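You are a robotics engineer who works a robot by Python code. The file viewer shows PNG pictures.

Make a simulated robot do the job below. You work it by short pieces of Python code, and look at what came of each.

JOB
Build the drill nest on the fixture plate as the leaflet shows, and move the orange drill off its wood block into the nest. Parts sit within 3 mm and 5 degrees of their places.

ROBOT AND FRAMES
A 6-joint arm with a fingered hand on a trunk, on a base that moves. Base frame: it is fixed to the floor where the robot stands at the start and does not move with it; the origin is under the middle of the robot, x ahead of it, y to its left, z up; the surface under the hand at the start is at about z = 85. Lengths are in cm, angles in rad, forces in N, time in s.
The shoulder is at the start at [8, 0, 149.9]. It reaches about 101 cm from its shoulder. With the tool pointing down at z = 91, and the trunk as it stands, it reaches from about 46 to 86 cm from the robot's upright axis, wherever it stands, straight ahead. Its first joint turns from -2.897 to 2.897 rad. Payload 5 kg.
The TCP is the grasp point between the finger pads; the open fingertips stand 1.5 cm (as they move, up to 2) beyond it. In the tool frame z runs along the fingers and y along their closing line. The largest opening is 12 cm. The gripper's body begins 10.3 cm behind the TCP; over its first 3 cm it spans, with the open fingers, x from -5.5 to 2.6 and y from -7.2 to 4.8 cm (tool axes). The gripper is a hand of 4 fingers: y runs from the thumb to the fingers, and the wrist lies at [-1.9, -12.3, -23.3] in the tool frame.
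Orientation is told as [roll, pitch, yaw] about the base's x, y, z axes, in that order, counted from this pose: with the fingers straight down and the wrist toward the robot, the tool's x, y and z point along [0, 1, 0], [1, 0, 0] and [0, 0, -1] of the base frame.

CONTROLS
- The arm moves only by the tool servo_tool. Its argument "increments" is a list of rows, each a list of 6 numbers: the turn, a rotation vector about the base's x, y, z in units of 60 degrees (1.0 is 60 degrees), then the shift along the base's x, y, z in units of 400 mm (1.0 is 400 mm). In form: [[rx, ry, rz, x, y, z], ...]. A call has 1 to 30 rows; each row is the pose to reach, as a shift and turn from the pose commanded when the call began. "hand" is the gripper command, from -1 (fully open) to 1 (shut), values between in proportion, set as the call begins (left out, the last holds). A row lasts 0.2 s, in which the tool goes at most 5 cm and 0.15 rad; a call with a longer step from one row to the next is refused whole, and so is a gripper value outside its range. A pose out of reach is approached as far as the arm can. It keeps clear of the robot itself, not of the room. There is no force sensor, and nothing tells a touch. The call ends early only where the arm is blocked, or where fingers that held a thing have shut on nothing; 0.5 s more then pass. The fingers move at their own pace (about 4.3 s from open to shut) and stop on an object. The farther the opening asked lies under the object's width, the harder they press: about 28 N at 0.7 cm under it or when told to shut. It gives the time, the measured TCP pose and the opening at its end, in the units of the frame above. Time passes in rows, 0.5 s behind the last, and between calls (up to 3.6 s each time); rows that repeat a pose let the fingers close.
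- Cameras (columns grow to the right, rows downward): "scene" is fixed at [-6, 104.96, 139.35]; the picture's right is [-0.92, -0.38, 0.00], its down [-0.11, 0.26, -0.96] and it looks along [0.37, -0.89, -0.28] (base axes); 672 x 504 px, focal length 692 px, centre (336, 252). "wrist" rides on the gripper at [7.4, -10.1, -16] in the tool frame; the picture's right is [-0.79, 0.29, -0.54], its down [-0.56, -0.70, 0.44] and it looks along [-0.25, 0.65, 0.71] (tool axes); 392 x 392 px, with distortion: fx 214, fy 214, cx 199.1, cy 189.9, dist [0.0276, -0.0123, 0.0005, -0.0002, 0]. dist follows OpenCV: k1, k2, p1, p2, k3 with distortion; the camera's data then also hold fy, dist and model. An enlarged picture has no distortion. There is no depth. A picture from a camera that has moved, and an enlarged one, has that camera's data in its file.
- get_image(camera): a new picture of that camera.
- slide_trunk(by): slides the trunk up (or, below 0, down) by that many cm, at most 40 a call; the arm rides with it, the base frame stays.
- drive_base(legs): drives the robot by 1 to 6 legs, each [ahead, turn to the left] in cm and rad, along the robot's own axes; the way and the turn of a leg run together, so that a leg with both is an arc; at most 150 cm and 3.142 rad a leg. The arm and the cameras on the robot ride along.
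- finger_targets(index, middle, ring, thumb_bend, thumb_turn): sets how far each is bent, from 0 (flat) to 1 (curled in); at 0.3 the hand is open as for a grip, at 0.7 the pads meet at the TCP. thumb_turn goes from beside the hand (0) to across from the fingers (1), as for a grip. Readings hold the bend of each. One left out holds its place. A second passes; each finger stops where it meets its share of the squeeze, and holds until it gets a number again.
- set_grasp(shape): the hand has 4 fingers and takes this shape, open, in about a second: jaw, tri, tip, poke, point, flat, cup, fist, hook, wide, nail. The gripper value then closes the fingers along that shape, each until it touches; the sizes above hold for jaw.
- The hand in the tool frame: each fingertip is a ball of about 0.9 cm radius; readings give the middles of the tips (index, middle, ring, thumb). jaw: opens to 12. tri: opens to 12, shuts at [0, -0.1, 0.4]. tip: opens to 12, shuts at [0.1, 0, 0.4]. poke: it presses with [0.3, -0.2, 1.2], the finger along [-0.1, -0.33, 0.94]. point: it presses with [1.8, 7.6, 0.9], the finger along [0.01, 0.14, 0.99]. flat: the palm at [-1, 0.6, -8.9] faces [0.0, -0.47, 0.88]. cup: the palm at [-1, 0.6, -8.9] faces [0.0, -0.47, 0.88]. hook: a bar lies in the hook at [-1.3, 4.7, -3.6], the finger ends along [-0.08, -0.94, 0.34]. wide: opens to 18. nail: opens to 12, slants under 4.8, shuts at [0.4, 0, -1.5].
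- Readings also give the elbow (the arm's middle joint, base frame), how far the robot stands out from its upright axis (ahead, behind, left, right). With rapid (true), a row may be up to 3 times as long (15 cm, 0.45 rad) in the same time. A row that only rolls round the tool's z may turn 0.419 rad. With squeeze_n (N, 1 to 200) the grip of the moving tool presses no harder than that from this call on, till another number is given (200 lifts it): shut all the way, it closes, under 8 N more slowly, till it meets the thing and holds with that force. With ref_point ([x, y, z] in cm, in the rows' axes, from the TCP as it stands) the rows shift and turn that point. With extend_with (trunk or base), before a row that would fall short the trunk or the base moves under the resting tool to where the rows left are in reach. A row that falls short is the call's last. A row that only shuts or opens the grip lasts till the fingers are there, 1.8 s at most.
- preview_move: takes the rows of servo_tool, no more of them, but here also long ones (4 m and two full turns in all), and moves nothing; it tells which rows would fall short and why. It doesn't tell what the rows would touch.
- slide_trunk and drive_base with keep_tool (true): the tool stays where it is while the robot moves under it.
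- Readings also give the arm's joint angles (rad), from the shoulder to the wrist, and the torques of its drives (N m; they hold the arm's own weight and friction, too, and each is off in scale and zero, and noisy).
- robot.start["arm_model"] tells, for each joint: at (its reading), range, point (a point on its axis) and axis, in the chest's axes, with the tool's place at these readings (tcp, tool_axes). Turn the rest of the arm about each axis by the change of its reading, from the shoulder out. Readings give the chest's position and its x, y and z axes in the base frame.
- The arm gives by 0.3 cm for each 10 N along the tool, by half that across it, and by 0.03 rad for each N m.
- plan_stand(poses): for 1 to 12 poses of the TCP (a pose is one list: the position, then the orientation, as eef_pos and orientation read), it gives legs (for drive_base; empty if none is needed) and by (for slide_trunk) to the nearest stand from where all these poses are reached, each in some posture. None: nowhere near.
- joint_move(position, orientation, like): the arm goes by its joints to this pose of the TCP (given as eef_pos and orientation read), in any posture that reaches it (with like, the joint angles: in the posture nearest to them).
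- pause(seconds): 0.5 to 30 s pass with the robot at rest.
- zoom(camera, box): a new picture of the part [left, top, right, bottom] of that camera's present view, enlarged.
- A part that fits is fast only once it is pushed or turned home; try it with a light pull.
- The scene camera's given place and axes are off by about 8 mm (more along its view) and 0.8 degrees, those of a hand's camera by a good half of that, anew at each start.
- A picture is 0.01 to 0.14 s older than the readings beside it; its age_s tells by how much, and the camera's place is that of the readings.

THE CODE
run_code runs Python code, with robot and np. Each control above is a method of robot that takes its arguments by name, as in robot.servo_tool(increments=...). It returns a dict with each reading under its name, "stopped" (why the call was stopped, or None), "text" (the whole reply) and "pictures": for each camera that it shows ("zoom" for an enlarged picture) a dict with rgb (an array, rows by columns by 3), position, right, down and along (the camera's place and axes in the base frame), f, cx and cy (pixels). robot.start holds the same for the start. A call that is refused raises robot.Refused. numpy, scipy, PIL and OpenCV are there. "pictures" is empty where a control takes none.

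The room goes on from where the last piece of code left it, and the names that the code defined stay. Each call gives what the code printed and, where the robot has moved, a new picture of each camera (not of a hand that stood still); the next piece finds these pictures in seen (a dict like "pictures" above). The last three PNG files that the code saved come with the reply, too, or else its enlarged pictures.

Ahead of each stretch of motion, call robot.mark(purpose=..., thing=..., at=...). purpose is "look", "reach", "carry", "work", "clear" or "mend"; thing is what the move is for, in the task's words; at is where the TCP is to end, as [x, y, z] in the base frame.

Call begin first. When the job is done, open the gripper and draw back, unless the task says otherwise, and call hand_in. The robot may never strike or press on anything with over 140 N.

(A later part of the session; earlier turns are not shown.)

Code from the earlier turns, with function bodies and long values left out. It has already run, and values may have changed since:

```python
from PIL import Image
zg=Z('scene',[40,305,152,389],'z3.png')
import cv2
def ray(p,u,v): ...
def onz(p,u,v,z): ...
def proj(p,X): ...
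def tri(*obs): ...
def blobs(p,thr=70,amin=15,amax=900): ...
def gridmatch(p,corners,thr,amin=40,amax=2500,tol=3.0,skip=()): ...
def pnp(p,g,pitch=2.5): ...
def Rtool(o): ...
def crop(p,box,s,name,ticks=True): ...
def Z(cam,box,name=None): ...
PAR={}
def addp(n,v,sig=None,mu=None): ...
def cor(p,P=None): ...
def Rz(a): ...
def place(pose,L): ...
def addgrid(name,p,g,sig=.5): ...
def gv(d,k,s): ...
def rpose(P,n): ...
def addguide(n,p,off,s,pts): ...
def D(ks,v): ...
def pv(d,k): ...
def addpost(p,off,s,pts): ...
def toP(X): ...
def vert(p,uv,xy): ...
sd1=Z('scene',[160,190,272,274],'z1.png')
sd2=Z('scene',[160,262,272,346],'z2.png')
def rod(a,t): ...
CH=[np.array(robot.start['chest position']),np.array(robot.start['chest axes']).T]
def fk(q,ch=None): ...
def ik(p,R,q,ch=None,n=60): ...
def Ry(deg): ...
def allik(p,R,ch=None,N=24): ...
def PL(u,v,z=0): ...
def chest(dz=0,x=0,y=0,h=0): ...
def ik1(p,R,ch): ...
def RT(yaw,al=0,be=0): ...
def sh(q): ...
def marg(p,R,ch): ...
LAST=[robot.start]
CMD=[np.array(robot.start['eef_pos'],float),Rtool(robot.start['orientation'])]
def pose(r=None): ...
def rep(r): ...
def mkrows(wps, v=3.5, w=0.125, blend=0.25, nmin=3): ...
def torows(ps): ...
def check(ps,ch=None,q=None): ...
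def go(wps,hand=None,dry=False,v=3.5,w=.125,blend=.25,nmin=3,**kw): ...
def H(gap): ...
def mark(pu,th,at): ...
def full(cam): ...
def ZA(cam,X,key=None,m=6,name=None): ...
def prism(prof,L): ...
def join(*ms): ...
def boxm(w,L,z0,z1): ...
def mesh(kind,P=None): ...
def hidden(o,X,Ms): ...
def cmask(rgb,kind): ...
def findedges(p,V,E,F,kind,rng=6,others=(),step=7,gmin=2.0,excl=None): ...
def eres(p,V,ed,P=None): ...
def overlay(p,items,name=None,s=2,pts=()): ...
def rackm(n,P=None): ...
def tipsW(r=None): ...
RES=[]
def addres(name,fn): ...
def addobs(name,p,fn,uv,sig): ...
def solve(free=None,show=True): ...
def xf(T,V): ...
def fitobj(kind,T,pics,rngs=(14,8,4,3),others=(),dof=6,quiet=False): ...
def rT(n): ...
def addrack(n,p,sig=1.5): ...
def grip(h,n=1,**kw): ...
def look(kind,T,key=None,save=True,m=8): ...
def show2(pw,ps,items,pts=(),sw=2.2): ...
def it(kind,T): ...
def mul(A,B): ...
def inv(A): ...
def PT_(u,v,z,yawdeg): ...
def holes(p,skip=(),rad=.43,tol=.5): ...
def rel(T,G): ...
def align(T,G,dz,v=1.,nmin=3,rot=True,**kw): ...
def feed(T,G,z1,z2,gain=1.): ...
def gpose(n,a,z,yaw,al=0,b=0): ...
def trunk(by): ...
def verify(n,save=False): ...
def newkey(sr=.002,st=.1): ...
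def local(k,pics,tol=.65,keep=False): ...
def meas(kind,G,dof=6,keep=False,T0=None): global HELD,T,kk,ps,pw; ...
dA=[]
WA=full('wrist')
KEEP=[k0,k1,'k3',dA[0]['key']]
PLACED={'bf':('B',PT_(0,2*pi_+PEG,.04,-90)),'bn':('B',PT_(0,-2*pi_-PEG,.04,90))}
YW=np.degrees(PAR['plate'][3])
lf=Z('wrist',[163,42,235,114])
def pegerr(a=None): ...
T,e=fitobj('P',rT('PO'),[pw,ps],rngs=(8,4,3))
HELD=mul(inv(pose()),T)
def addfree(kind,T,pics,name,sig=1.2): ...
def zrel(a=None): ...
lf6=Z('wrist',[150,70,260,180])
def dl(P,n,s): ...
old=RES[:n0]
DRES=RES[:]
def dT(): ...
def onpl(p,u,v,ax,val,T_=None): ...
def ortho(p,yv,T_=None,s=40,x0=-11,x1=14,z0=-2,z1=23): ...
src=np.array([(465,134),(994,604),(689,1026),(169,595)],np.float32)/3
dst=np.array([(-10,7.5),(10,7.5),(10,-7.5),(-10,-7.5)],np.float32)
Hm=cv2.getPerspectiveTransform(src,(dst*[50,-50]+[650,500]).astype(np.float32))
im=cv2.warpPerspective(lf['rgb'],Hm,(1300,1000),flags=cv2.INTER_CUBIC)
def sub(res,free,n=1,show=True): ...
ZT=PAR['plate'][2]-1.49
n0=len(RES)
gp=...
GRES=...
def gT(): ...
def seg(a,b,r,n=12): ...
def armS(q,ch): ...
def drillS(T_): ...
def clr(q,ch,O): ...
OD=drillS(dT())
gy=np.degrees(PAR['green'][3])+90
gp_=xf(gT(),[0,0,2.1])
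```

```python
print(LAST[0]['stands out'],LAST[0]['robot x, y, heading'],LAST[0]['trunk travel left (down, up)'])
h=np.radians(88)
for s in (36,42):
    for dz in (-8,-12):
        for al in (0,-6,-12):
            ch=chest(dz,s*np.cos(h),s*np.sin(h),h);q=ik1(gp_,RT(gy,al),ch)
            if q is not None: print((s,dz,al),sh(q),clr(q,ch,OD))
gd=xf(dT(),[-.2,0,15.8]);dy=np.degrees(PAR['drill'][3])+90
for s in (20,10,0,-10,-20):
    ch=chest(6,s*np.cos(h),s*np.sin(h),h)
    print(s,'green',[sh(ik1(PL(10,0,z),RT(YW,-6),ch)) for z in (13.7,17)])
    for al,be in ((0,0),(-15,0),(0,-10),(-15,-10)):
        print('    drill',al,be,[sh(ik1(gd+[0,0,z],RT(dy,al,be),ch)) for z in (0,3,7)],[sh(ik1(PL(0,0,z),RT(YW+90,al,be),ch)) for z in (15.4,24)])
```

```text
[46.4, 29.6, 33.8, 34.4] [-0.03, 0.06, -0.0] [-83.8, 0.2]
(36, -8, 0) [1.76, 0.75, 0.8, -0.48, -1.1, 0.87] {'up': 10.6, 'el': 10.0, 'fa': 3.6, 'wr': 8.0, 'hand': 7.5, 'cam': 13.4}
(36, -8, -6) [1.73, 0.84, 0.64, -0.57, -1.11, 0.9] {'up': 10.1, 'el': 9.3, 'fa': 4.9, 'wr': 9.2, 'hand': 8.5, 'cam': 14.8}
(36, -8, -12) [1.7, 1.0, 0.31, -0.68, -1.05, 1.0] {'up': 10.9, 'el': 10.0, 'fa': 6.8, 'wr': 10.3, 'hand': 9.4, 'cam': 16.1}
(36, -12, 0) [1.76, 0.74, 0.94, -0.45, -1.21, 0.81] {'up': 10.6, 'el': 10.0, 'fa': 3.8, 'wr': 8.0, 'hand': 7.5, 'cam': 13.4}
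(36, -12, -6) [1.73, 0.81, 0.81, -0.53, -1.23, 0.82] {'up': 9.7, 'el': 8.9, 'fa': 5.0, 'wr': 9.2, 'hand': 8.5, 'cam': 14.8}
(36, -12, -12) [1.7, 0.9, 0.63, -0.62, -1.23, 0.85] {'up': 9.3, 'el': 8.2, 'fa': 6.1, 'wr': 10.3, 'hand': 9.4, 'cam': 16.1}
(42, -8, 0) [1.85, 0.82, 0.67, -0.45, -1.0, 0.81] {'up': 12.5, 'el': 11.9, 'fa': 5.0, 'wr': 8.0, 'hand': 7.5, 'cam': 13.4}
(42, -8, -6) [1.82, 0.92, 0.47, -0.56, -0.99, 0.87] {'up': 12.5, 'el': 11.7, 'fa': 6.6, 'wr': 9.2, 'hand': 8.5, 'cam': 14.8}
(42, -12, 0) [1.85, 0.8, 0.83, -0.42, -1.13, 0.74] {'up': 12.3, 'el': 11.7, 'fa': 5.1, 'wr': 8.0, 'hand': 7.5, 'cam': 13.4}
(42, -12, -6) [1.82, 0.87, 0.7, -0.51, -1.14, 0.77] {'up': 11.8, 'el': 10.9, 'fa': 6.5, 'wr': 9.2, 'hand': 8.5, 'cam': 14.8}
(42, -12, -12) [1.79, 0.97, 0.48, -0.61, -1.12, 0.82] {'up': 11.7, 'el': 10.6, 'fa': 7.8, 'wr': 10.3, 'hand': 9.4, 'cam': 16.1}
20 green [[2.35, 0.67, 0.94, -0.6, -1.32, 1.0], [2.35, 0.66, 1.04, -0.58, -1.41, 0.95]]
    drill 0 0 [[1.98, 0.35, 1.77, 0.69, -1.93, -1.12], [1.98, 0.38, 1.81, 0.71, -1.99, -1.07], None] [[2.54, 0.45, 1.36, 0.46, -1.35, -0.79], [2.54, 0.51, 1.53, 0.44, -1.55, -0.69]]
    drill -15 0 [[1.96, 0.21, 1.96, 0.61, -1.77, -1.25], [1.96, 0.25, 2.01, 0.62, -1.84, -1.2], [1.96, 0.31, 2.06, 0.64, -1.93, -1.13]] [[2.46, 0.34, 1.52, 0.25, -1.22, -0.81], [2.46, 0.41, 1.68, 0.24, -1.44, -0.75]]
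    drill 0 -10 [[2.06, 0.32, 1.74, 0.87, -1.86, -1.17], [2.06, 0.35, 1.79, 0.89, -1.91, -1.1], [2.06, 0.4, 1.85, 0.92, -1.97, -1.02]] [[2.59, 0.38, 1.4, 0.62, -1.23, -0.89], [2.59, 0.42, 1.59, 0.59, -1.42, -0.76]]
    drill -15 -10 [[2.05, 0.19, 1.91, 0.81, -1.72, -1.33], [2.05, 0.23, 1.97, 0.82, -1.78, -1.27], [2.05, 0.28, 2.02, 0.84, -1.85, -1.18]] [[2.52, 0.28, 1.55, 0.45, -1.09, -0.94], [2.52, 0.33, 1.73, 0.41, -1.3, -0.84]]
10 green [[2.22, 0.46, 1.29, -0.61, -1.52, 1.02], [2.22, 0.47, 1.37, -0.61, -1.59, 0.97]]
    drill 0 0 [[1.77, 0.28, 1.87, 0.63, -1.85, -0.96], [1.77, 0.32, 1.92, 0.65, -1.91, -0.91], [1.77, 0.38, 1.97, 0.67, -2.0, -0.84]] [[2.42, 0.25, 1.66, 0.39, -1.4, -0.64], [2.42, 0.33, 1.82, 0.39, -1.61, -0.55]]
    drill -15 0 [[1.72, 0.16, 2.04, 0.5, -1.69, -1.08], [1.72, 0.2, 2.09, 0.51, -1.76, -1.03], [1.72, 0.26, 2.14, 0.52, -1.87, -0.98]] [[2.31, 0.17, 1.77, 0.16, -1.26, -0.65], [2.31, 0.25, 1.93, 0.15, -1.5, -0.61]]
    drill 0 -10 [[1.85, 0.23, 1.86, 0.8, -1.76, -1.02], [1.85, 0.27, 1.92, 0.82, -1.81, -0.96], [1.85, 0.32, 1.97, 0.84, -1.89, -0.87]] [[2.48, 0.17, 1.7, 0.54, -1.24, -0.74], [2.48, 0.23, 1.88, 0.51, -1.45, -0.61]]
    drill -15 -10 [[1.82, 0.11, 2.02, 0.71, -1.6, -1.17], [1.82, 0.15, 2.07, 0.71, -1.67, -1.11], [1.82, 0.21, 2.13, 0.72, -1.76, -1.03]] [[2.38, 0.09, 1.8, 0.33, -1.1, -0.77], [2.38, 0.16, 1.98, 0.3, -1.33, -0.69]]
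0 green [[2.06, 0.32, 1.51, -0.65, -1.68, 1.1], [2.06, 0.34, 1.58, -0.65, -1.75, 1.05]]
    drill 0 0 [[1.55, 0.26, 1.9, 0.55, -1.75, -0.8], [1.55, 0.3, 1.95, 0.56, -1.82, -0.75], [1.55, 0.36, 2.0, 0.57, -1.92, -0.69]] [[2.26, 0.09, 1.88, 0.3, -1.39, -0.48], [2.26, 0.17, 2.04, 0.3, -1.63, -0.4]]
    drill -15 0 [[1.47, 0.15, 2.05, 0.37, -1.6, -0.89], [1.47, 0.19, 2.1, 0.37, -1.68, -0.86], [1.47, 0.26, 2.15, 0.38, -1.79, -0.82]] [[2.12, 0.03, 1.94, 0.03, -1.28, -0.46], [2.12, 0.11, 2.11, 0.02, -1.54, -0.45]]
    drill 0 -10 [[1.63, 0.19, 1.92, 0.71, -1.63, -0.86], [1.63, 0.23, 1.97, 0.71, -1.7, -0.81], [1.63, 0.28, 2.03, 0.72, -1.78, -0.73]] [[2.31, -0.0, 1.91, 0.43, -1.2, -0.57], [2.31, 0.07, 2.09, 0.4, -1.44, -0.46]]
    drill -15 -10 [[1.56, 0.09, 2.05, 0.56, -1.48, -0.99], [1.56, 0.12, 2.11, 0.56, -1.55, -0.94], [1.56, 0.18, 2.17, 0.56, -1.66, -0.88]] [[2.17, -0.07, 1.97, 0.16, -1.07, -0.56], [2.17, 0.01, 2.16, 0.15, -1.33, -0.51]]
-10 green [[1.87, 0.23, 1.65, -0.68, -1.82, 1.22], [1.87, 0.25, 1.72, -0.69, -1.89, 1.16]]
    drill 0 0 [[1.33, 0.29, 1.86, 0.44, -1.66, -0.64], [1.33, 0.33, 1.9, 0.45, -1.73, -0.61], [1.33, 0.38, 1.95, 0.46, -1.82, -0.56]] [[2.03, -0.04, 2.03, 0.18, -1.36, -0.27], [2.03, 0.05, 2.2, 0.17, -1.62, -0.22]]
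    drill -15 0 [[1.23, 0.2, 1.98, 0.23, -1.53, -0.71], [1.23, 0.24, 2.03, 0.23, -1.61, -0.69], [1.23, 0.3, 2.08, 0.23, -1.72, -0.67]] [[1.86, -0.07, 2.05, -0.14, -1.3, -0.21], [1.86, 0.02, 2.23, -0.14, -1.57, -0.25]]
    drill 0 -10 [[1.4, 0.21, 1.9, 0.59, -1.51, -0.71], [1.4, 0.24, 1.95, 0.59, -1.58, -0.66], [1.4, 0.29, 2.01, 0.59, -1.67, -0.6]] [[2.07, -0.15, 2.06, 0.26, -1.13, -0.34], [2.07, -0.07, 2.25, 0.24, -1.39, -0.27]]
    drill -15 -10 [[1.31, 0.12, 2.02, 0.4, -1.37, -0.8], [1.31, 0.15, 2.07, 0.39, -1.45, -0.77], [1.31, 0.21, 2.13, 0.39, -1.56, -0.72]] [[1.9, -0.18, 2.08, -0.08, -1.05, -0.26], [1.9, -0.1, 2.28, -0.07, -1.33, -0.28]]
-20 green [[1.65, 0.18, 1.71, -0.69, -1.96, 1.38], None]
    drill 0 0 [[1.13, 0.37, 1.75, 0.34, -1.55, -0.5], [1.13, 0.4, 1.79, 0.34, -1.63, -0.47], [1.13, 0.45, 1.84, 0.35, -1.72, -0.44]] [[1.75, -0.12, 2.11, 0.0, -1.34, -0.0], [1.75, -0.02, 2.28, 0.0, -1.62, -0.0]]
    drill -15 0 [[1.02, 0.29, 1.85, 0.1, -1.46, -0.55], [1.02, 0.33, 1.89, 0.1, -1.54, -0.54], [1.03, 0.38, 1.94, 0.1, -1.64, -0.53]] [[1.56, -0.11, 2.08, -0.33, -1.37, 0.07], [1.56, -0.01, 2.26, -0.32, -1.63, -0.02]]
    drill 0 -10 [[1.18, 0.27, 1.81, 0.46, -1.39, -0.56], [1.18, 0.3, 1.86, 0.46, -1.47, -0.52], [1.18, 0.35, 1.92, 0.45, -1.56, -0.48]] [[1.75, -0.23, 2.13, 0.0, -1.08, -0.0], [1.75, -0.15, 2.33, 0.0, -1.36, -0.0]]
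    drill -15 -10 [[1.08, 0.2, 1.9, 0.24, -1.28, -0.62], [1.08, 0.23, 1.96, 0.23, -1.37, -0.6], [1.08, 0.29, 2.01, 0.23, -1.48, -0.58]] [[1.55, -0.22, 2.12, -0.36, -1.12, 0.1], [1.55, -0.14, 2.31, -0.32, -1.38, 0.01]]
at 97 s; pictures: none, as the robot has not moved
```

```python
Rg=RT(gy,-4);gG=(xf(gT(),[0,0,1.6])-Rg@[.05,-.25,.45],Rg);print(gG[0])
way=gG[0]+[0,-23,20]
def clrpath(ps,O,ch=None,q=None):
    q=np.array(LAST[0]['joint angles']) if q is None else q;o={}
    for p,R in ps:
        q,ok=ik(p,R,q,ch)
        for n,v in clr(q,ch,O).items(): o[n]=min(v,o.get(n,99))
    return o
wp=[(CMD[0]+[0,0,6],None),(way,Rg)]
ps_=mkrows(wp,blend=.5);check(ps_);c=clrpath(ps_,OD);print(c)
for s in (17,22,28,34,40):
    ch=chest(6,0,s,np.pi/2);q=ik1(way+[0,s-17,0],Rg,ch);print(s,sh(q),clr(q,ch,OD))
for dz in (2,-2,-6,-10):
    ch=chest(dz,0,40,np.pi/2);print(dz,clr(q,ch,OD))
q=ik1(gG[0],Rg,ch);print(sh(q),clr(q,ch,OD))
if min(c.values())>4:
    mark('clear','post',CMD[0]+[0,0,6])
    grip(H(4.6))
    mark('reach','green saddle',gG[0])
    go(wp,blend=.5,v=3)
    p=ZA('scene',np.vstack([it(*PLACED[m])[0] for m in PLACED]));overlay(p,[it(*PLACED[m]) for m in PLACED],'z1.png')
```

```text
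[73.29 20.72 87.05]
rows 16 bad [] qmin [-0.13 -0.1   1.32 -0.6  -1.6  -0.7 ] qmax [ 0.9   0.57  2.1   0.35 -1.31  0.97]
{'up': 14.5, 'el': 13.7, 'fa': 9.4, 'wr': 12.6, 'hand': 13.1, 'cam': 10.4}
17 [1.83, 0.9, 0.69, -0.49, -1.16, 0.79] {'up': 15.1, 'el': 15.3, 'fa': 10.8, 'wr': 12.8, 'hand': 13.2, 'cam': 14.6}
22 [1.83, 0.9, 0.69, -0.49, -1.16, 0.79] {'up': 14.6, 'el': 15.4, 'fa': 10.0, 'wr': 10.4, 'hand': 10.1, 'cam': 12.8}
28 [1.83, 0.9, 0.69, -0.49, -1.16, 0.79] {'up': 15.2, 'el': 16.1, 'fa': 10.1, 'wr': 8.6, 'hand': 7.9, 'cam': 12.3}
34 [1.83, 0.9, 0.69, -0.49, -1.16, 0.79] {'up': 17.2, 'el': 17.5, 'fa': 11.6, 'wr': 8.6, 'hand': 7.9, 'cam': 13.7}
40 [1.83, 0.9, 0.69, -0.49, -1.16, 0.79] {'up': 20.2, 'el': 20.0, 'fa': 14.6, 'wr': 10.7, 'hand': 9.9, 'cam': 16.8}
2 {'up': 17.5, 'el': 17.1, 'fa': 11.6, 'wr': 9.3, 'hand': 9.1, 'cam': 14.9}
-2 {'up': 15.1, 'el': 14.6, 'fa': 8.9, 'wr': 8.8, 'hand': 9.1, 'cam': 13.6}
-6 {'up': 13.1, 'el': 12.5, 'fa': 6.8, 'wr': 9.0, 'hand': 10.0, 'cam': 13.2}
-10 {'up': 11.7, 'el': 11.0, 'fa': 5.5, 'wr': 9.7, 'hand': 9.9, 'cam': 13.6}
[1.83, 0.94, 0.48, -0.54, -1.01, 0.88] {'up': 11.5, 'el': 10.8, 'fa': 5.3, 'wr': 8.8, 'hand': 8.1, 'cam': 14.3}
t 98.7 stop None pos [ 40.96 -28.8   96.99] err [-0.04  0.13  0.01] rerr [-0.18  0.18 -0.13] gap 4.68 
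  q [0.901, -0.105, 0.0, 1.943, 0.354, -1.279, -0.714] tau [-0.37, 10.51, 2.08, 7.43, 0.61, 1.05, 0.32] chest [-0.04, -0.05, 155.87] 
  tips [[0.08, 3.15, 0.47], [-1.06, -0.46, -5.75], [-3.23, -0.76, -6.62], [0.06, -3.3, 0.31]]
t 103.0 stop None pos [ 73.2   -2.34 106.89] err [-0.09 -0.06 -0.16] rerr [-0.06  0.18  0.22] gap 4.72 
  q [-0.129, 0.564, 0.0, 1.319, -0.597, -1.604, 0.963] tau [-0.1, 22.75, 0.32, 8.16, -0.97, 0.9, 0.22] chest [-0.01, -0.04, 155.87] 
  tips [[0.08, 3.15, 0.47], [-1.04, -0.32, -5.46], [-3.28, -0.94, -6.56], [0.06, -3.3, 0.31]]
at 103 s; pictures: scene, wrist, z1.png
```

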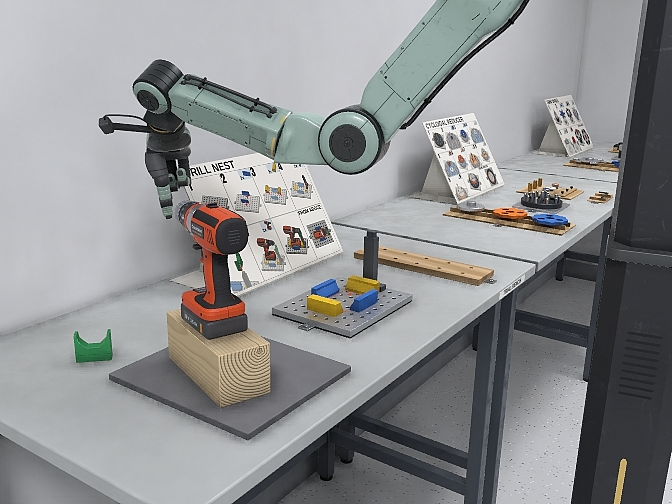

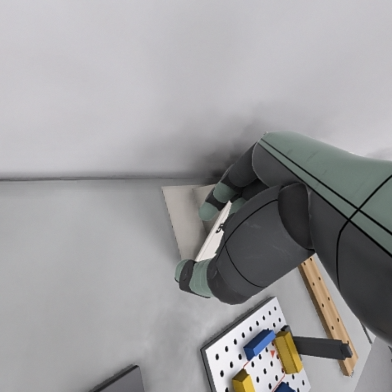

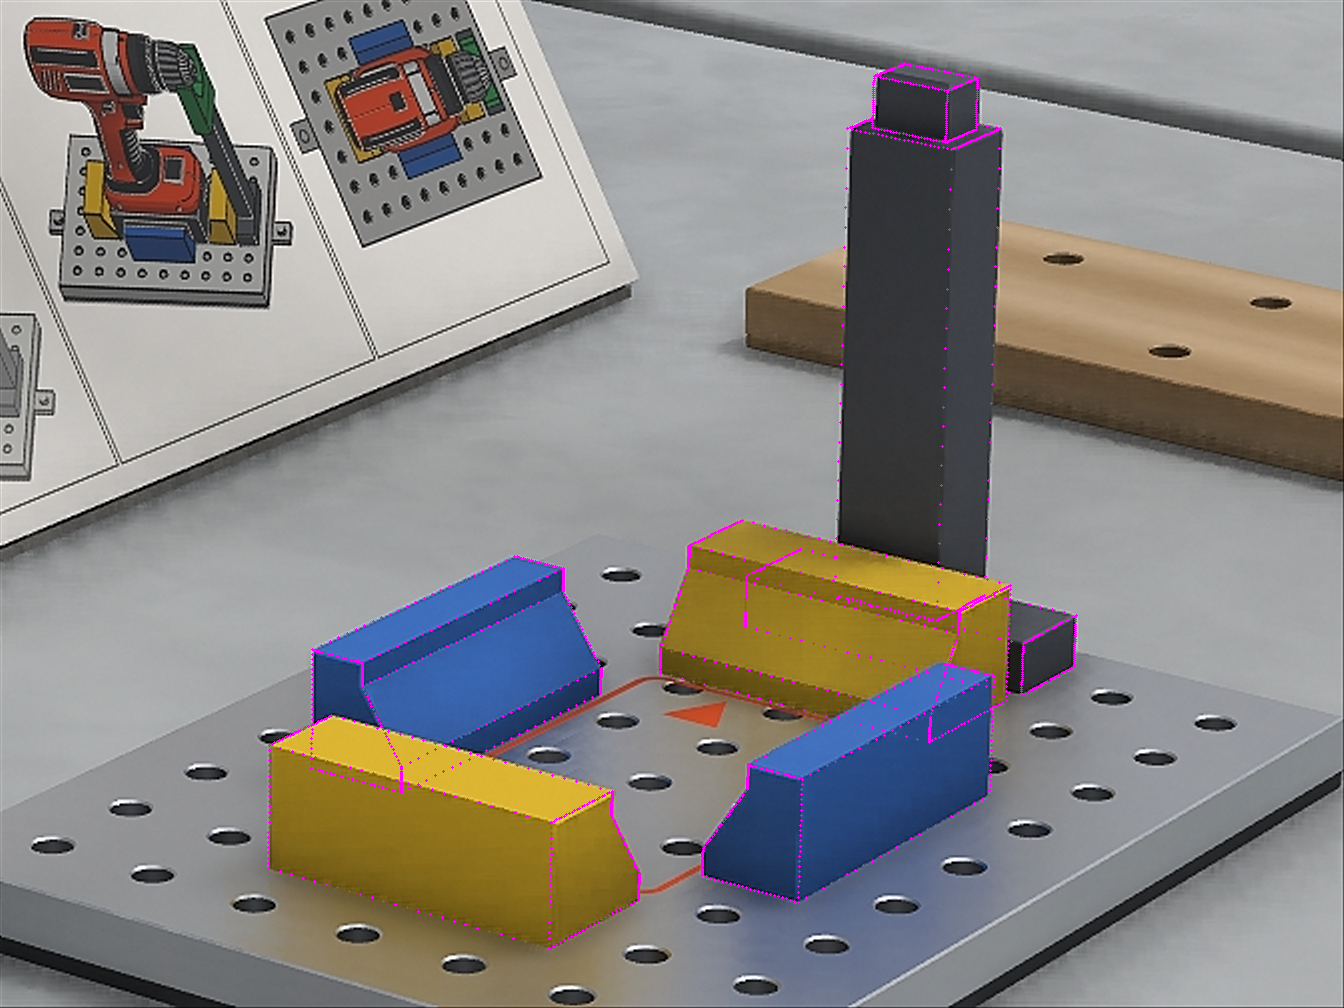

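```python
r=robot.drive_base(legs=[[0,1.5708],[17,0]],keep_tool=True);rep(r);print(r['text'])
```

```text
t 119.2 stop None pos [ 73.23  -2.93 106.87] err [-0.06 -0.65 -0.18] rerr [-0.07 -0.1  -0.07] gap 4.72 
  q [1.792, 0.848, 0.0, 0.794, -0.482, -1.196, 0.757] tau [-2.07, 28.95, 0.48, 7.74, -0.7, 1.07, 0.26] chest [0.81, 16.63, 155.79] 
  tips [[0.08, 3.15, 0.47], [-1.04, -0.32, -5.46], [-3.28, -0.94, -6.56], [0.06, -3.3, 0.31]]
clock: 119.2
eef_pos: [73.23, -2.93, 106.87]
orientation: [-0.069, -0.002, -0.968]
finger_gap: 4.72
shape: tip
bend: [0.54, 0.93, 0.95, 0.53, 1.0]
fingertips: [[0.08, 3.15, 0.47], [-1.04, -0.32, -5.46], [-3.28, -0.94, -6.56], [0.06, -3.3, 0.31]]
joint angles: [1.792, 0.848, 0.0, 0.794, -0.482, -1.196, 0.757]
joint torques: [-2.07, 28.95, 0.48, 7.74, -0.7, 1.07, 0.26]
elbow: [33.06, 15.99, 131.59]
trunk travel left (down, up): [-83.8, 0.2]
robot x, y, heading: [0.52, 16.72, 1.532]
stands out: [29.6, 29.6, 33.8, 78.9]
chest position: [0.81, 16.63, 155.79]
chest axes: [[0.044, 0.999, 0.0], [-0.999, 0.044, 0.0003], [0.0003, 0.0, 1.0]]
at 119 s; pictures: scene, wrist
```

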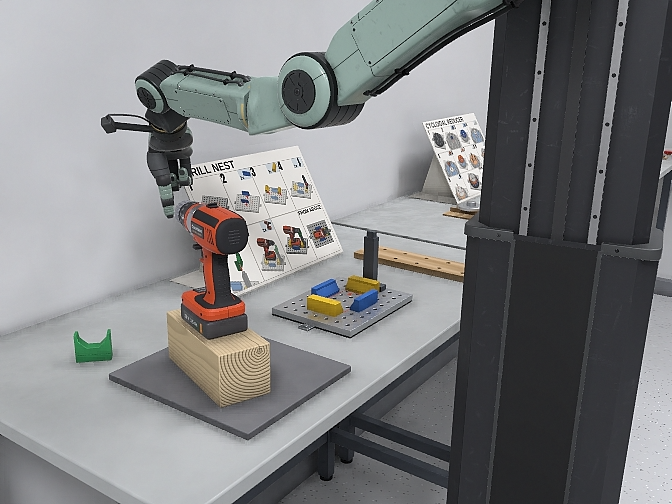

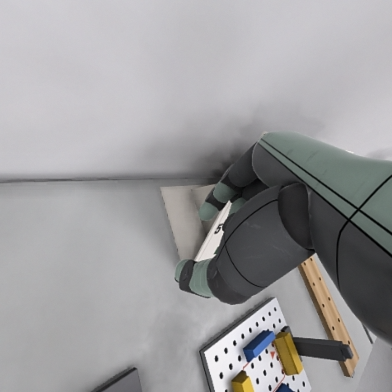

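```python
r=robot.drive_base(legs=[[23.6,0]]);LAST[0]=r;CMD[0],CMD[1]=pose();rep(r);print(r['robot x, y, heading'])
q=np.array(r['joint angles'])
for dz in (0,-8,-16): print(dz,clr(q,[CH[0]+[0,0,dz],CH[1]],OD))
k=newkey(.004,.5);pw,ps=look('G',gT(),k);show2(pw,ps,[it('G',gT())],tipsW()[[0,3]])
```

```text
t 121.2 stop None pos [ 74.32  20.43 106.91] err [0. 0. 0.] rerr [0. 0. 0.] gap 4.72 
  q [1.792, 0.846, 0.0, 0.794, -0.482, -1.196, 0.757] tau [-2.14, 29.46, 0.3, 7.16, -0.78, 0.96, 0.1] chest [1.72, 40.13, 155.81] 
  tips [[0.08, 3.15, 0.47], [-1.04, -0.32, -5.46], [-3.28, -0.94, -6.56], [0.06, -3.3, 0.31]]
[1.47, 40.48, 1.524]
0 {'up': 18.6, 'el': 18.3, 'fa': 13.8, 'wr': 11.1, 'hand': 10.4, 'cam': 17.0}
-8 {'up': 13.8, 'el': 13.2, 'fa': 8.3, 'wr': 9.4, 'hand': 9.7, 'cam': 14.0}
-16 {'up': 10.9, 'el': 10.1, 'fa': 5.5, 'wr': 10.1, 'hand': 10.3, 'cam': 14.1}
at 121 s; pictures: scene, wrist, z1.png, z2.png
```

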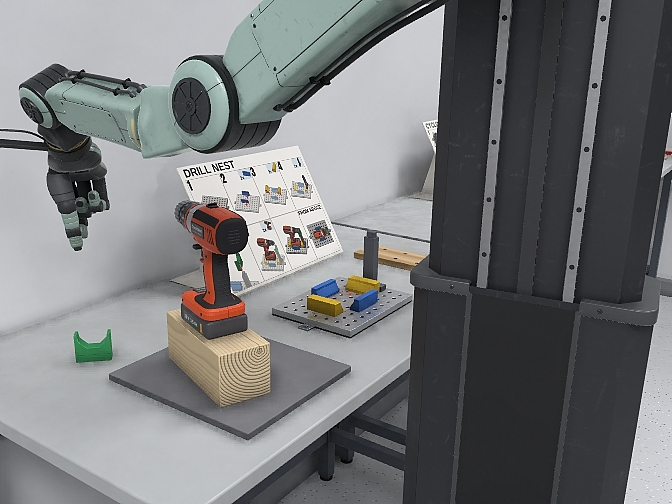

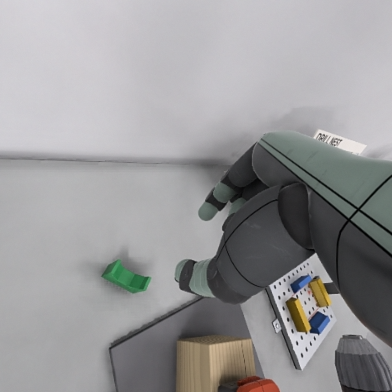

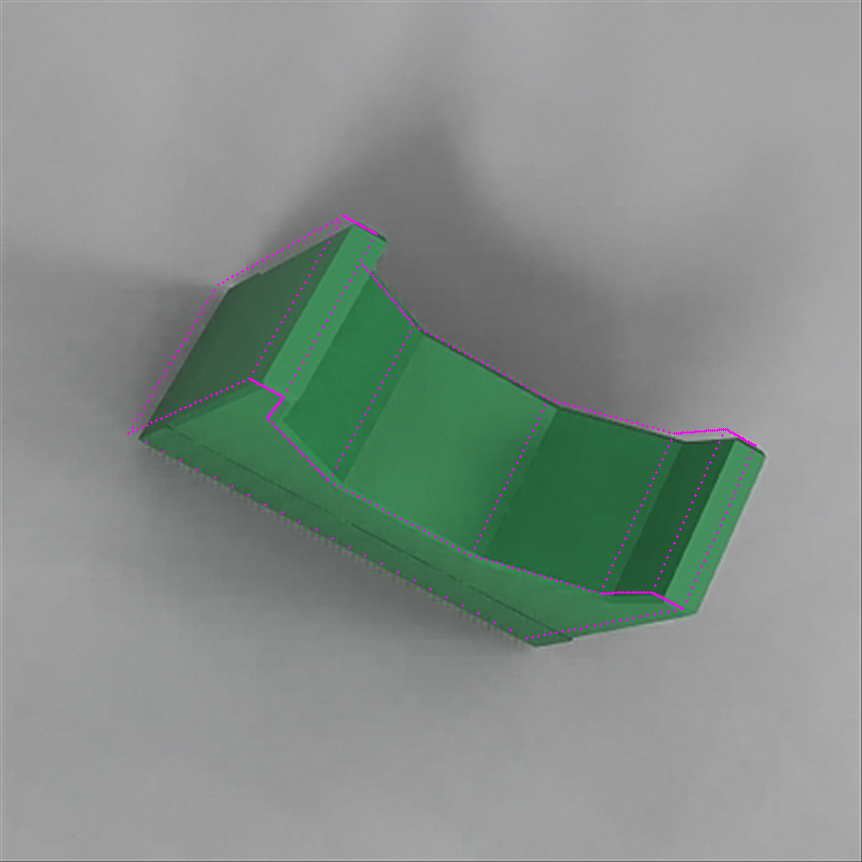

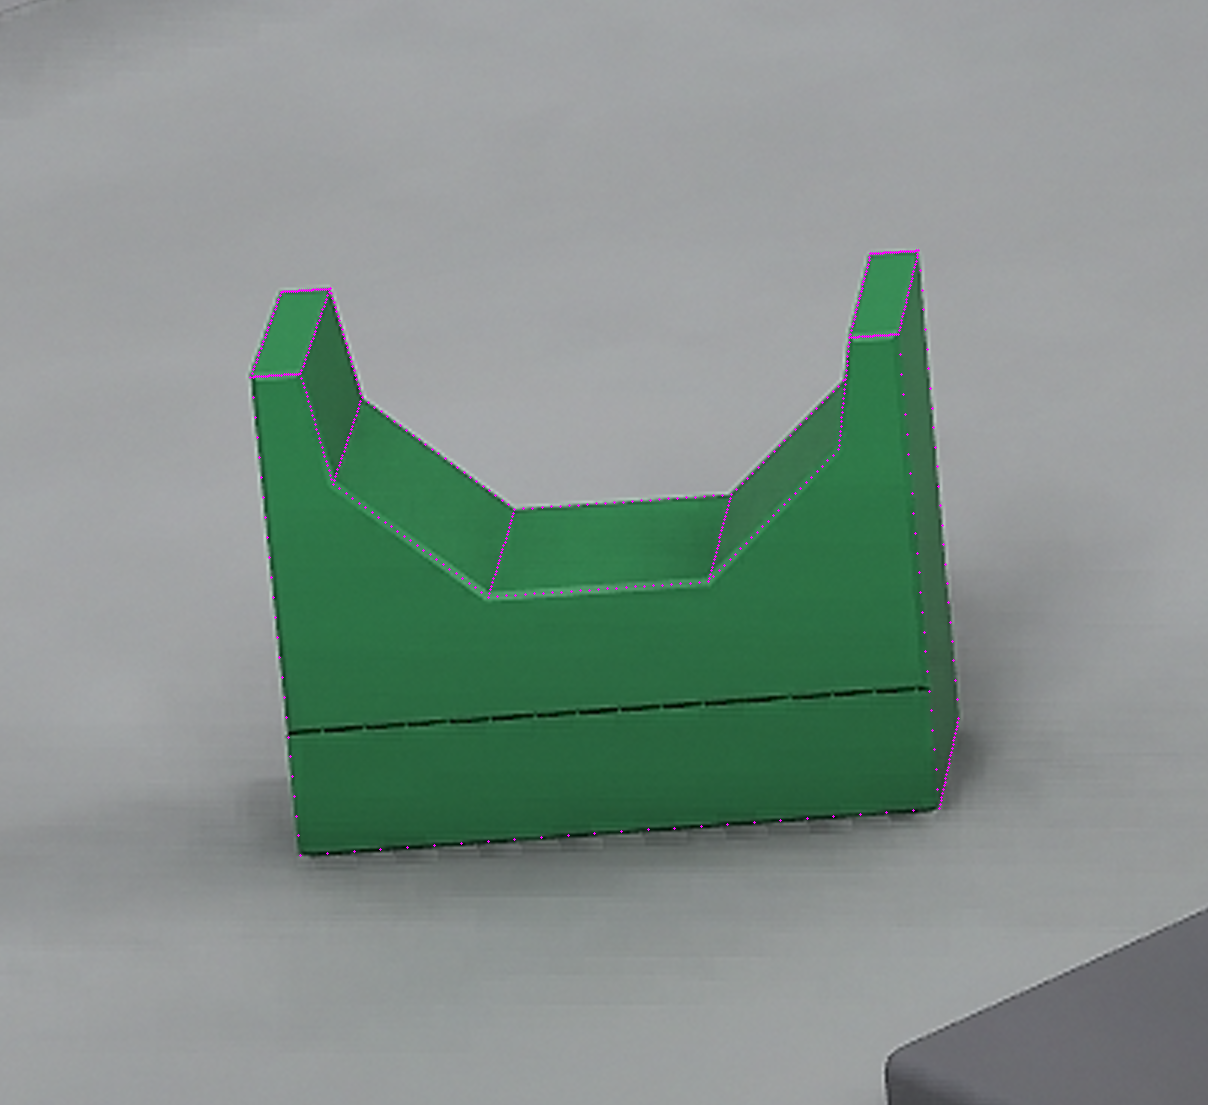

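```python
gw1=pw;gk1=k
dB=[]
for box in ([170,312,300,392],[300,312,392,392]):
    p=Z('wrist',box);p['tcp'],p['R']=pose();p['key']=k;dB.append(p)
trunk(-16)
_mesh=mesh
def mesh(kind,P=None):
    P=P or PAR
    if kind!='G': return _mesh(kind,P)
    W,T,Hh,a1,a2,h2,a3,h3,T0,h0=P['dG']
    return join(prism([(-W/2,h0),(-W/2,Hh),(-a1,Hh),(-a2,h2),(-a3,h3),(a3,h3),(a2,h2),(a1,Hh),(W/2,Hh),(W/2,h0)],T),boxm(W,T0,0,h0))
PAR['dG']=np.r_[PAR['dG'],2.02,1.22];PAR['dG'][1]=1.9
k=newkey(.004,.5);pw,ps=look('G',gT(),k)
def gm(P): return place(P['green'],mesh('G',P)[0])
for it_ in range(2):
    GR=[]
    for p in (gw1,pw,zg):
        T_,e=fitobj('G',gT(),[p],dof=4,rngs=(14,8,4,3) if it_==0 else (4,3));GR.append(('G',(lambda p,e:lambda P:eres(p,gm(P),e,P))(p,e[0])))
    sub(GR,['green','dG',gk1,k],2,it_==1)
show2(pw,ps,[it('G',gT())],tipsW()[[0,3]]+PAR[k][3:])
```

```text
t 123.7 stop None pos [74.17 20.57 90.9 ] err [-0.15  0.14 -0.01] rerr [-0.09 -0.06  0.  ] gap 4.72 
  q [1.792, 0.846, 0.0, 0.798, -0.482, -1.199, 0.756] tau [-1.82, 28.47, -0.49, 7.53, -0.88, 1.04, 0.2] chest [1.86, 40.26, 139.79] 
  tips [[0.08, 3.15, 0.47], [-1.04, -0.32, -5.46], [-3.28, -0.94, -6.56], [0.06, -3.3, 0.31]]
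fit G [(194, 0.51)]
fit G [(116, 0.27)]
fit G [(187, 0.33)]
fit G [(194, 0.17)]
fit G [(116, 0.21)]
fit G [(188, 0.18)]
green [73.112, 21.003, 84.997, -2.54] +- [0.032, 0.034, 0.02, 0.002]
dG [5.796, 1.919, 4.983, 2.442, 2.248, 3.829, 0.977, 2.592, 1.956, 1.269] +- 
k38 [-0.0077, -0.0032, 0.0018, -0.0074, 0.2191, -0.1834] +- 
k39 [-0.0036, -0.0036, 0.0017, -0.0338, 0.1502, 0.085] +- 
[('G', 0.37), ('G', 0.35), ('G', 0.42)]
at 124 s; pictures: scene, wrist, z1.png, z2.png
```

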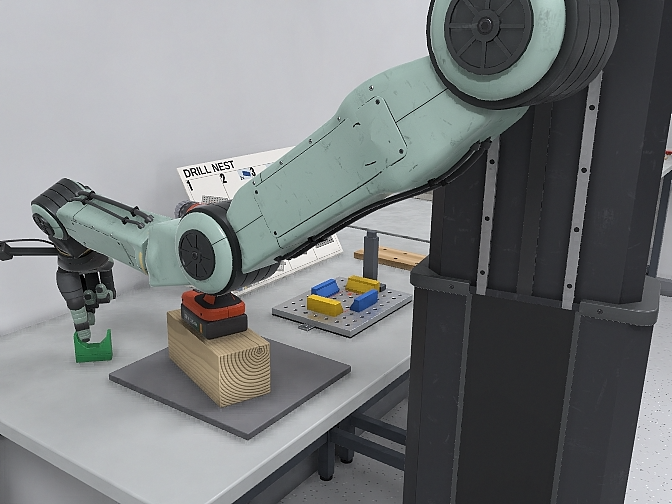

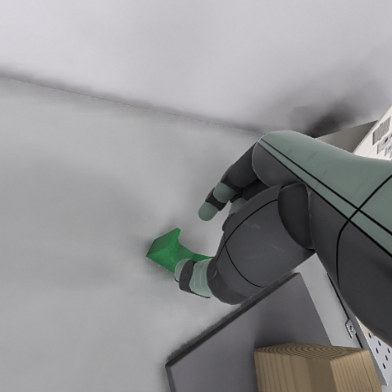

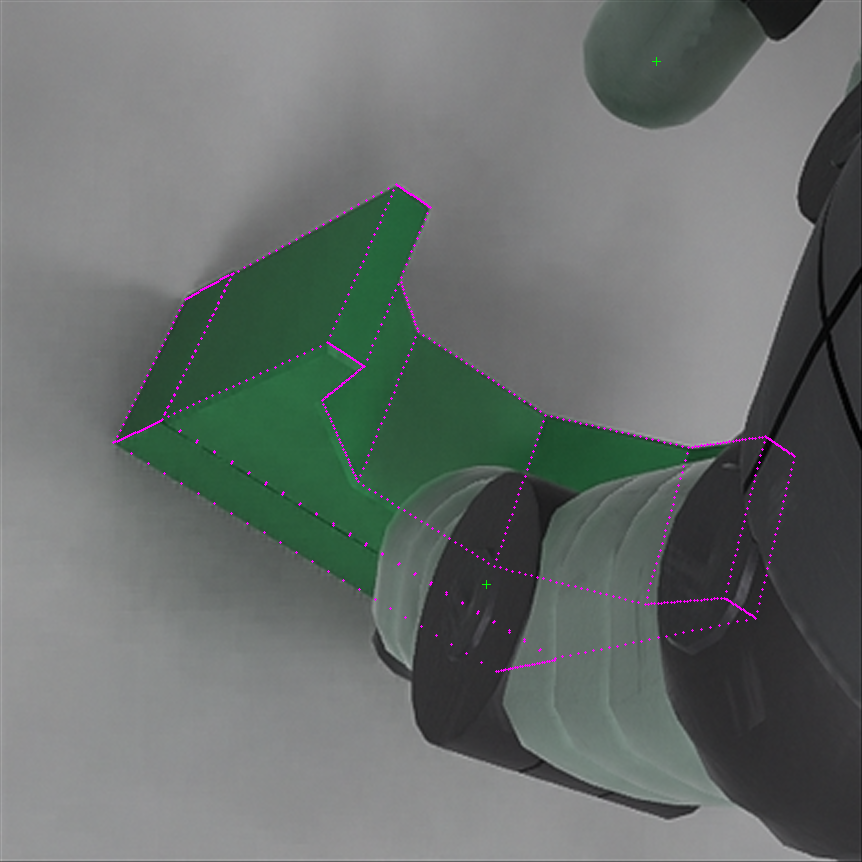

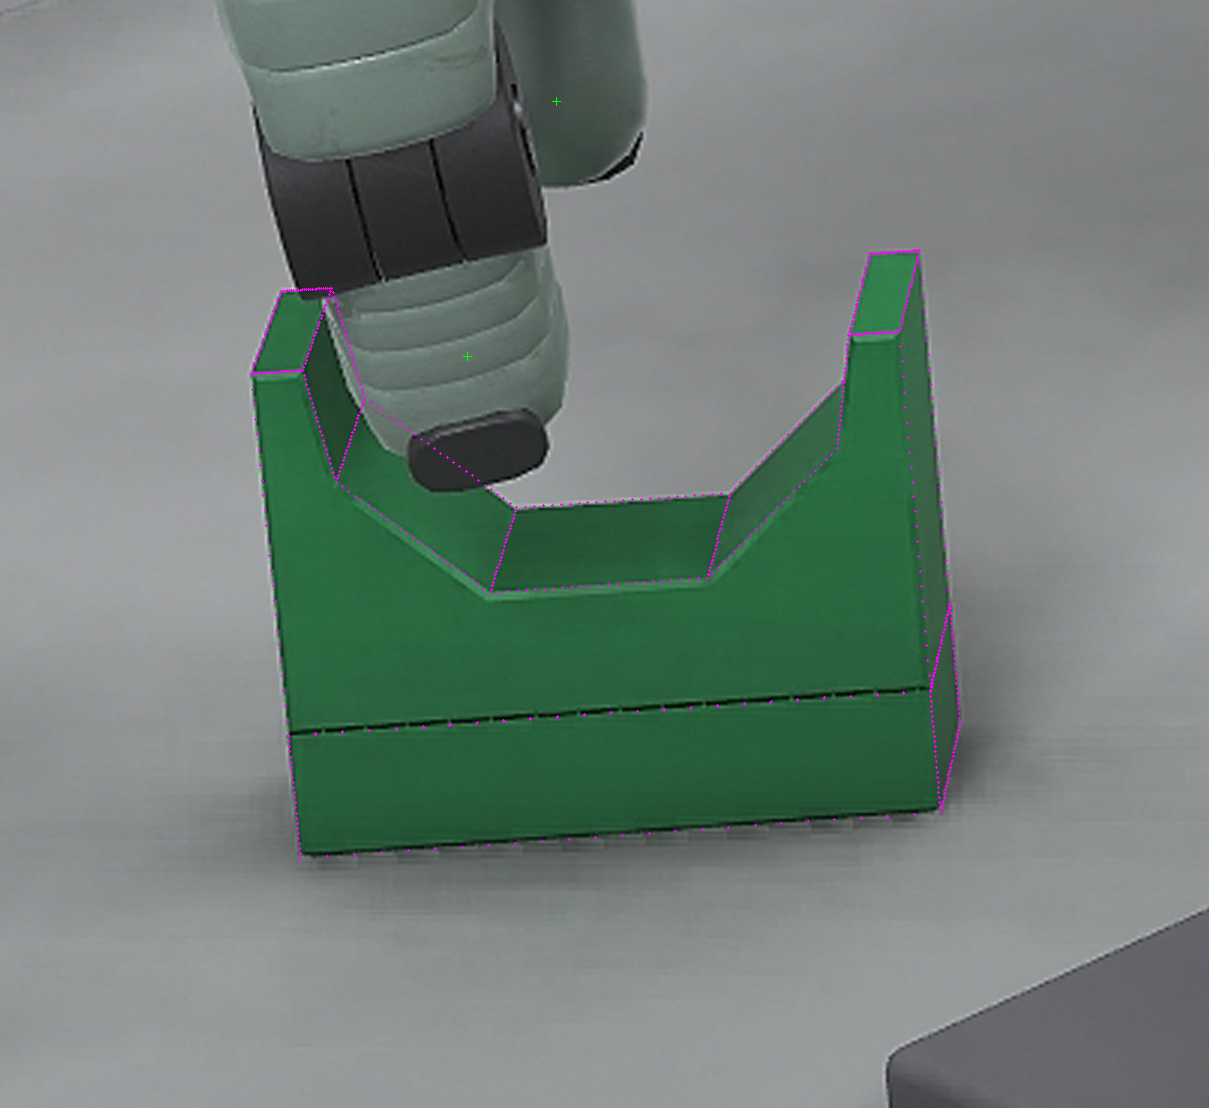

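```python
gy=np.degrees(PAR['green'][3])+90
Rg=RT(gy,-8);gG=(xf(gT(),[0,0,1.82])-Rg@[.07,-.2,.43]-PAR[k][3:]*[1,1,0]-(pose()[0]-CMD[0])*[1,1,0],Rg);print(gG[0])
wp=[(gG[0]+[0,0,2.2],Rg),gG]
ps_=mkrows(wp,v=1.2);print(clrpath(ps_,OD))
assert not check(ps_)
go(wp,v=1.2,hand=H(3.6))
k=newkey(.004,.5);pw,ps=look('G',gT(),k)
T_,e=fitobj('G',gT(),[pw],dof=4);sub([('G',lambda P:eres(pw,gm(P),e[0],P))],[k],1)
print(xf(inv(gT()),tipsW()+PAR[k][3:]))
show2(pw,ps,[it('G',gT())],tipsW()[[0,3]]+PAR[k][3:])
```

```text
[73.4  20.54 87.25]
{'up': 10.9, 'el': 10.0, 'fa': 5.6, 'wr': 9.7, 'hand': 8.9, 'cam': 14.3}
rows 6 bad [] qmin [ 1.78  0.85  0.62 -0.56 -1.19  0.76] qmax [ 1.79  0.88  0.78 -0.49 -1.12  0.82]
t 125.4 stop None pos [73.38 20.65 87.24] err [-0.02  0.11 -0.01] rerr [-0.04 -0.14 -0.09] gap 3.76 
  q [1.775, 0.874, 0.0, 0.632, -0.562, -1.124, 0.822] tau [-0.13, 29.49, 1.2, 6.68, -1.01, 0.91, 0.35] chest [1.88, 40.27, 139.79] 
  tips [[0.12, 2.77, 0.48], [-1.15, -0.38, -5.62], [-3.35, -0.78, -6.45], [0.01, -2.81, 0.3]]
fit G [(137, 0.23)]
k40 [-0.0027, -0.0015, 0.0046, 0.0002, 0.2594, 0.0636] +- 
[('G', 0.41)]
[[-0.22  3.    1.82]
 [ 0.2  -0.16  8.03]
 [ 2.26 -0.57  9.15]
 [-0.14 -2.58  2.  ]]
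at 125 s; pictures: scene, wrist, z1.png, z2.png
```

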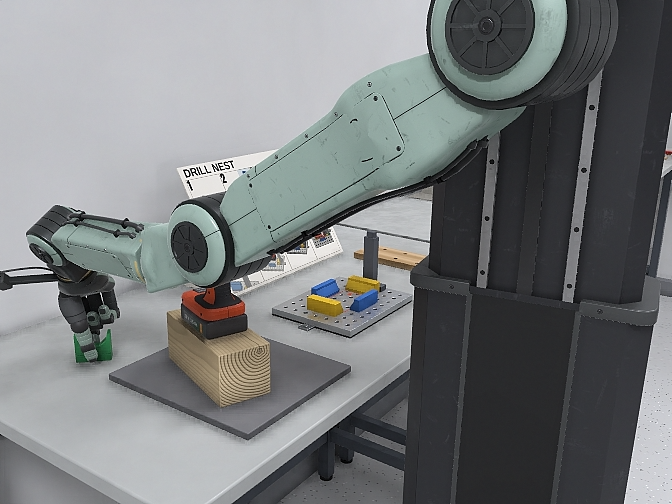

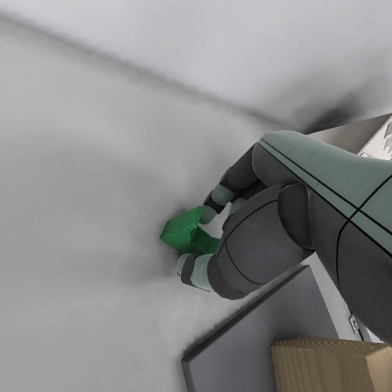

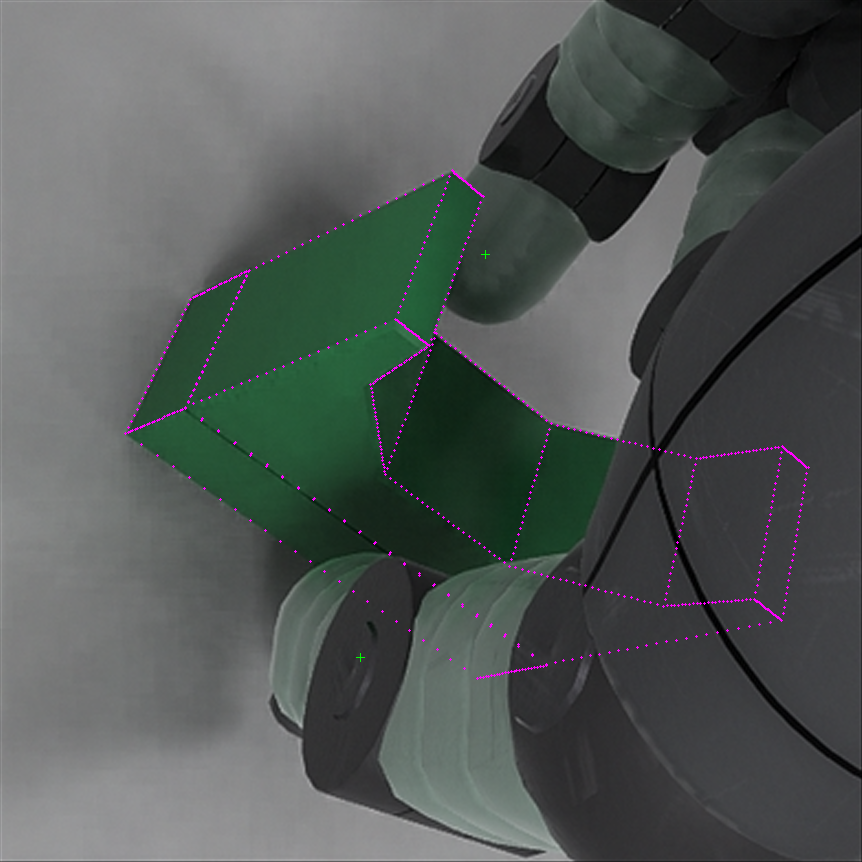

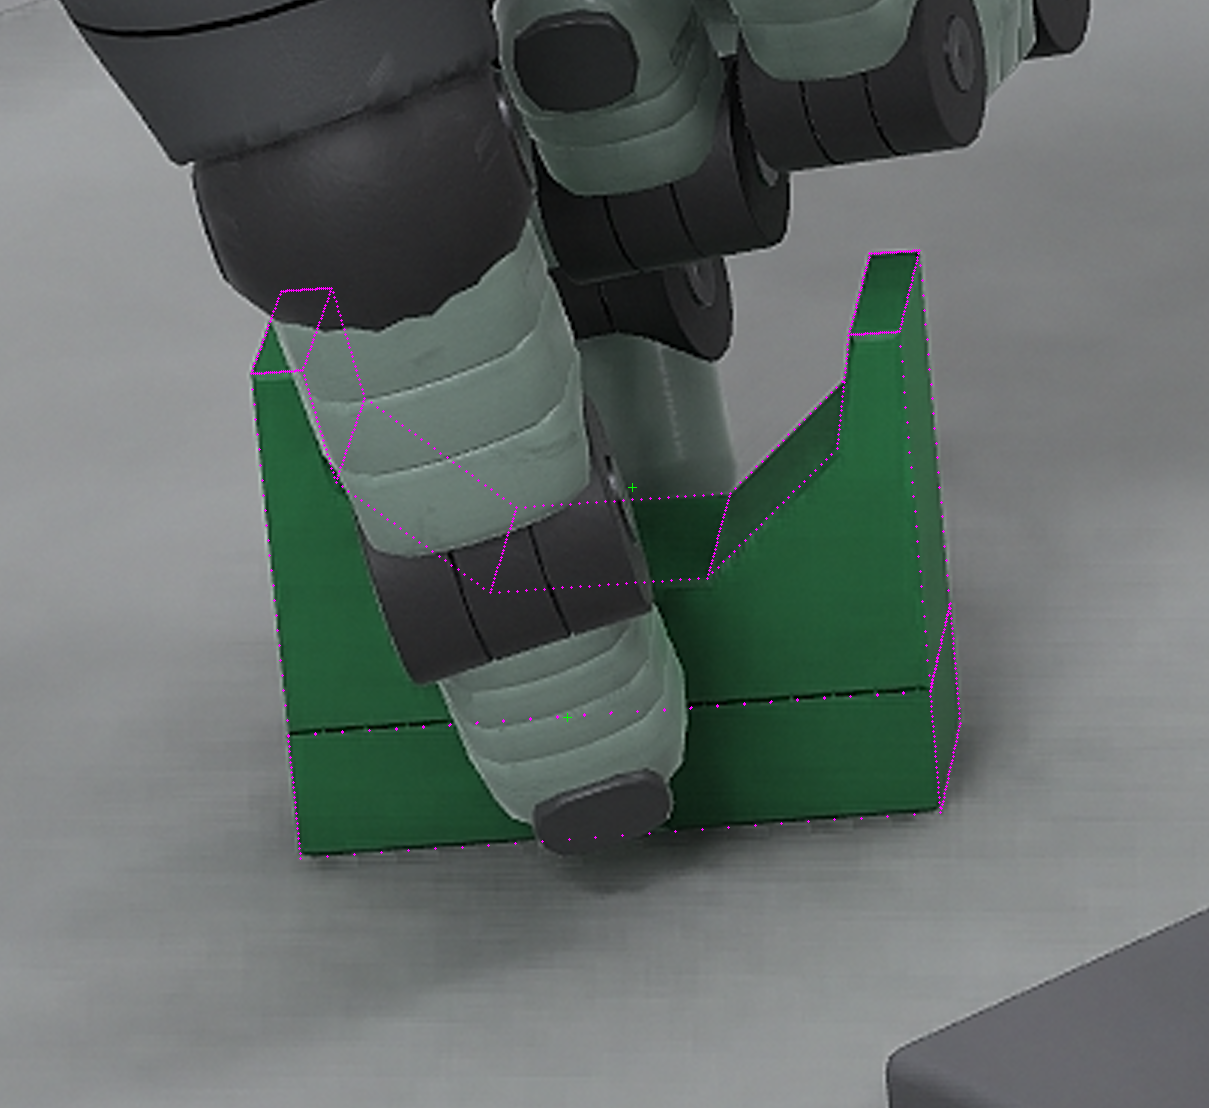

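```python
r=grip(1,squeeze_n=7)
def gmeas(T0):
    global T,HELD,pw,ps,kk
    kk=newkey(.004,.3);PAR[kk]=PAR[k].copy();pw,ps=look('G',T0,kk)
    T,e=fitobj('G',T0,[pw,ps],rngs=(16,12,8,4,3));print(rel(T,T0));HELD=mul(inv(pose()),(T[0]-PAR[kk][3:],T[1]))
    show2(pw,ps,[it('G',T)])
gmeas(gT())
if 1.1<r['finger_gap']<2.1 and abs(r['fingertips'][0][0]-r['fingertips'][3][0])<.4:
    mark('carry','green saddle',PL(10,0,13.8))
    go([(CMD[0]+[0,0,3],None)],v=1)
    gmeas(mul(pose(),HELD))
```

```text
t 127.3 stop None pos [73.4  20.63 87.22] err [-0.    0.09 -0.03] rerr [-0.04 -0.14 -0.09] gap 1.65 
  q [1.775, 0.876, 0.0, 0.628, -0.562, -1.122, 0.824] tau [-1.12, 29.41, 0.71, 7.17, -0.98, 0.81, 0.26] chest [1.88, 40.26, 139.79] 
  tips [[0.19, 1.55, 0.47], [-1.04, -0.55, -6.37], [-3.37, -0.74, -7.18], [-0.02, -1.88, 0.33]]
fit G [(116, 0.2), (126, 0.14)]
('d', [0.027, 0.264, 0.004], 'rot', array([-0.28,  0.04,  0.48]))
t 128.7 stop None pos [73.31 20.77 90.19] err [-0.09  0.23 -0.06] rerr [-0.04 -0.14 -0.09] gap 1.64 
  q [1.773, 0.85, 0.0, 0.766, -0.538, -1.218, 0.761] tau [-0.73, 28.8, 0.27, 6.7, -0.93, 1.02, 0.25] chest [1.9, 40.26, 139.79] 
  tips [[0.2, 1.61, 0.44], [-1.03, -0.18, -6.93], [-3.3, -0.49, -7.66], [-0.02, -1.88, 0.33]]
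fit G [(121, 0.73), (130, 0.95)]
('d', [-0.15, -0.419, 0.08], 'rot', array([-0.57, -0.45,  0.49]))
at 129 s; pictures: scene, wrist, z1.png, z2.png
```

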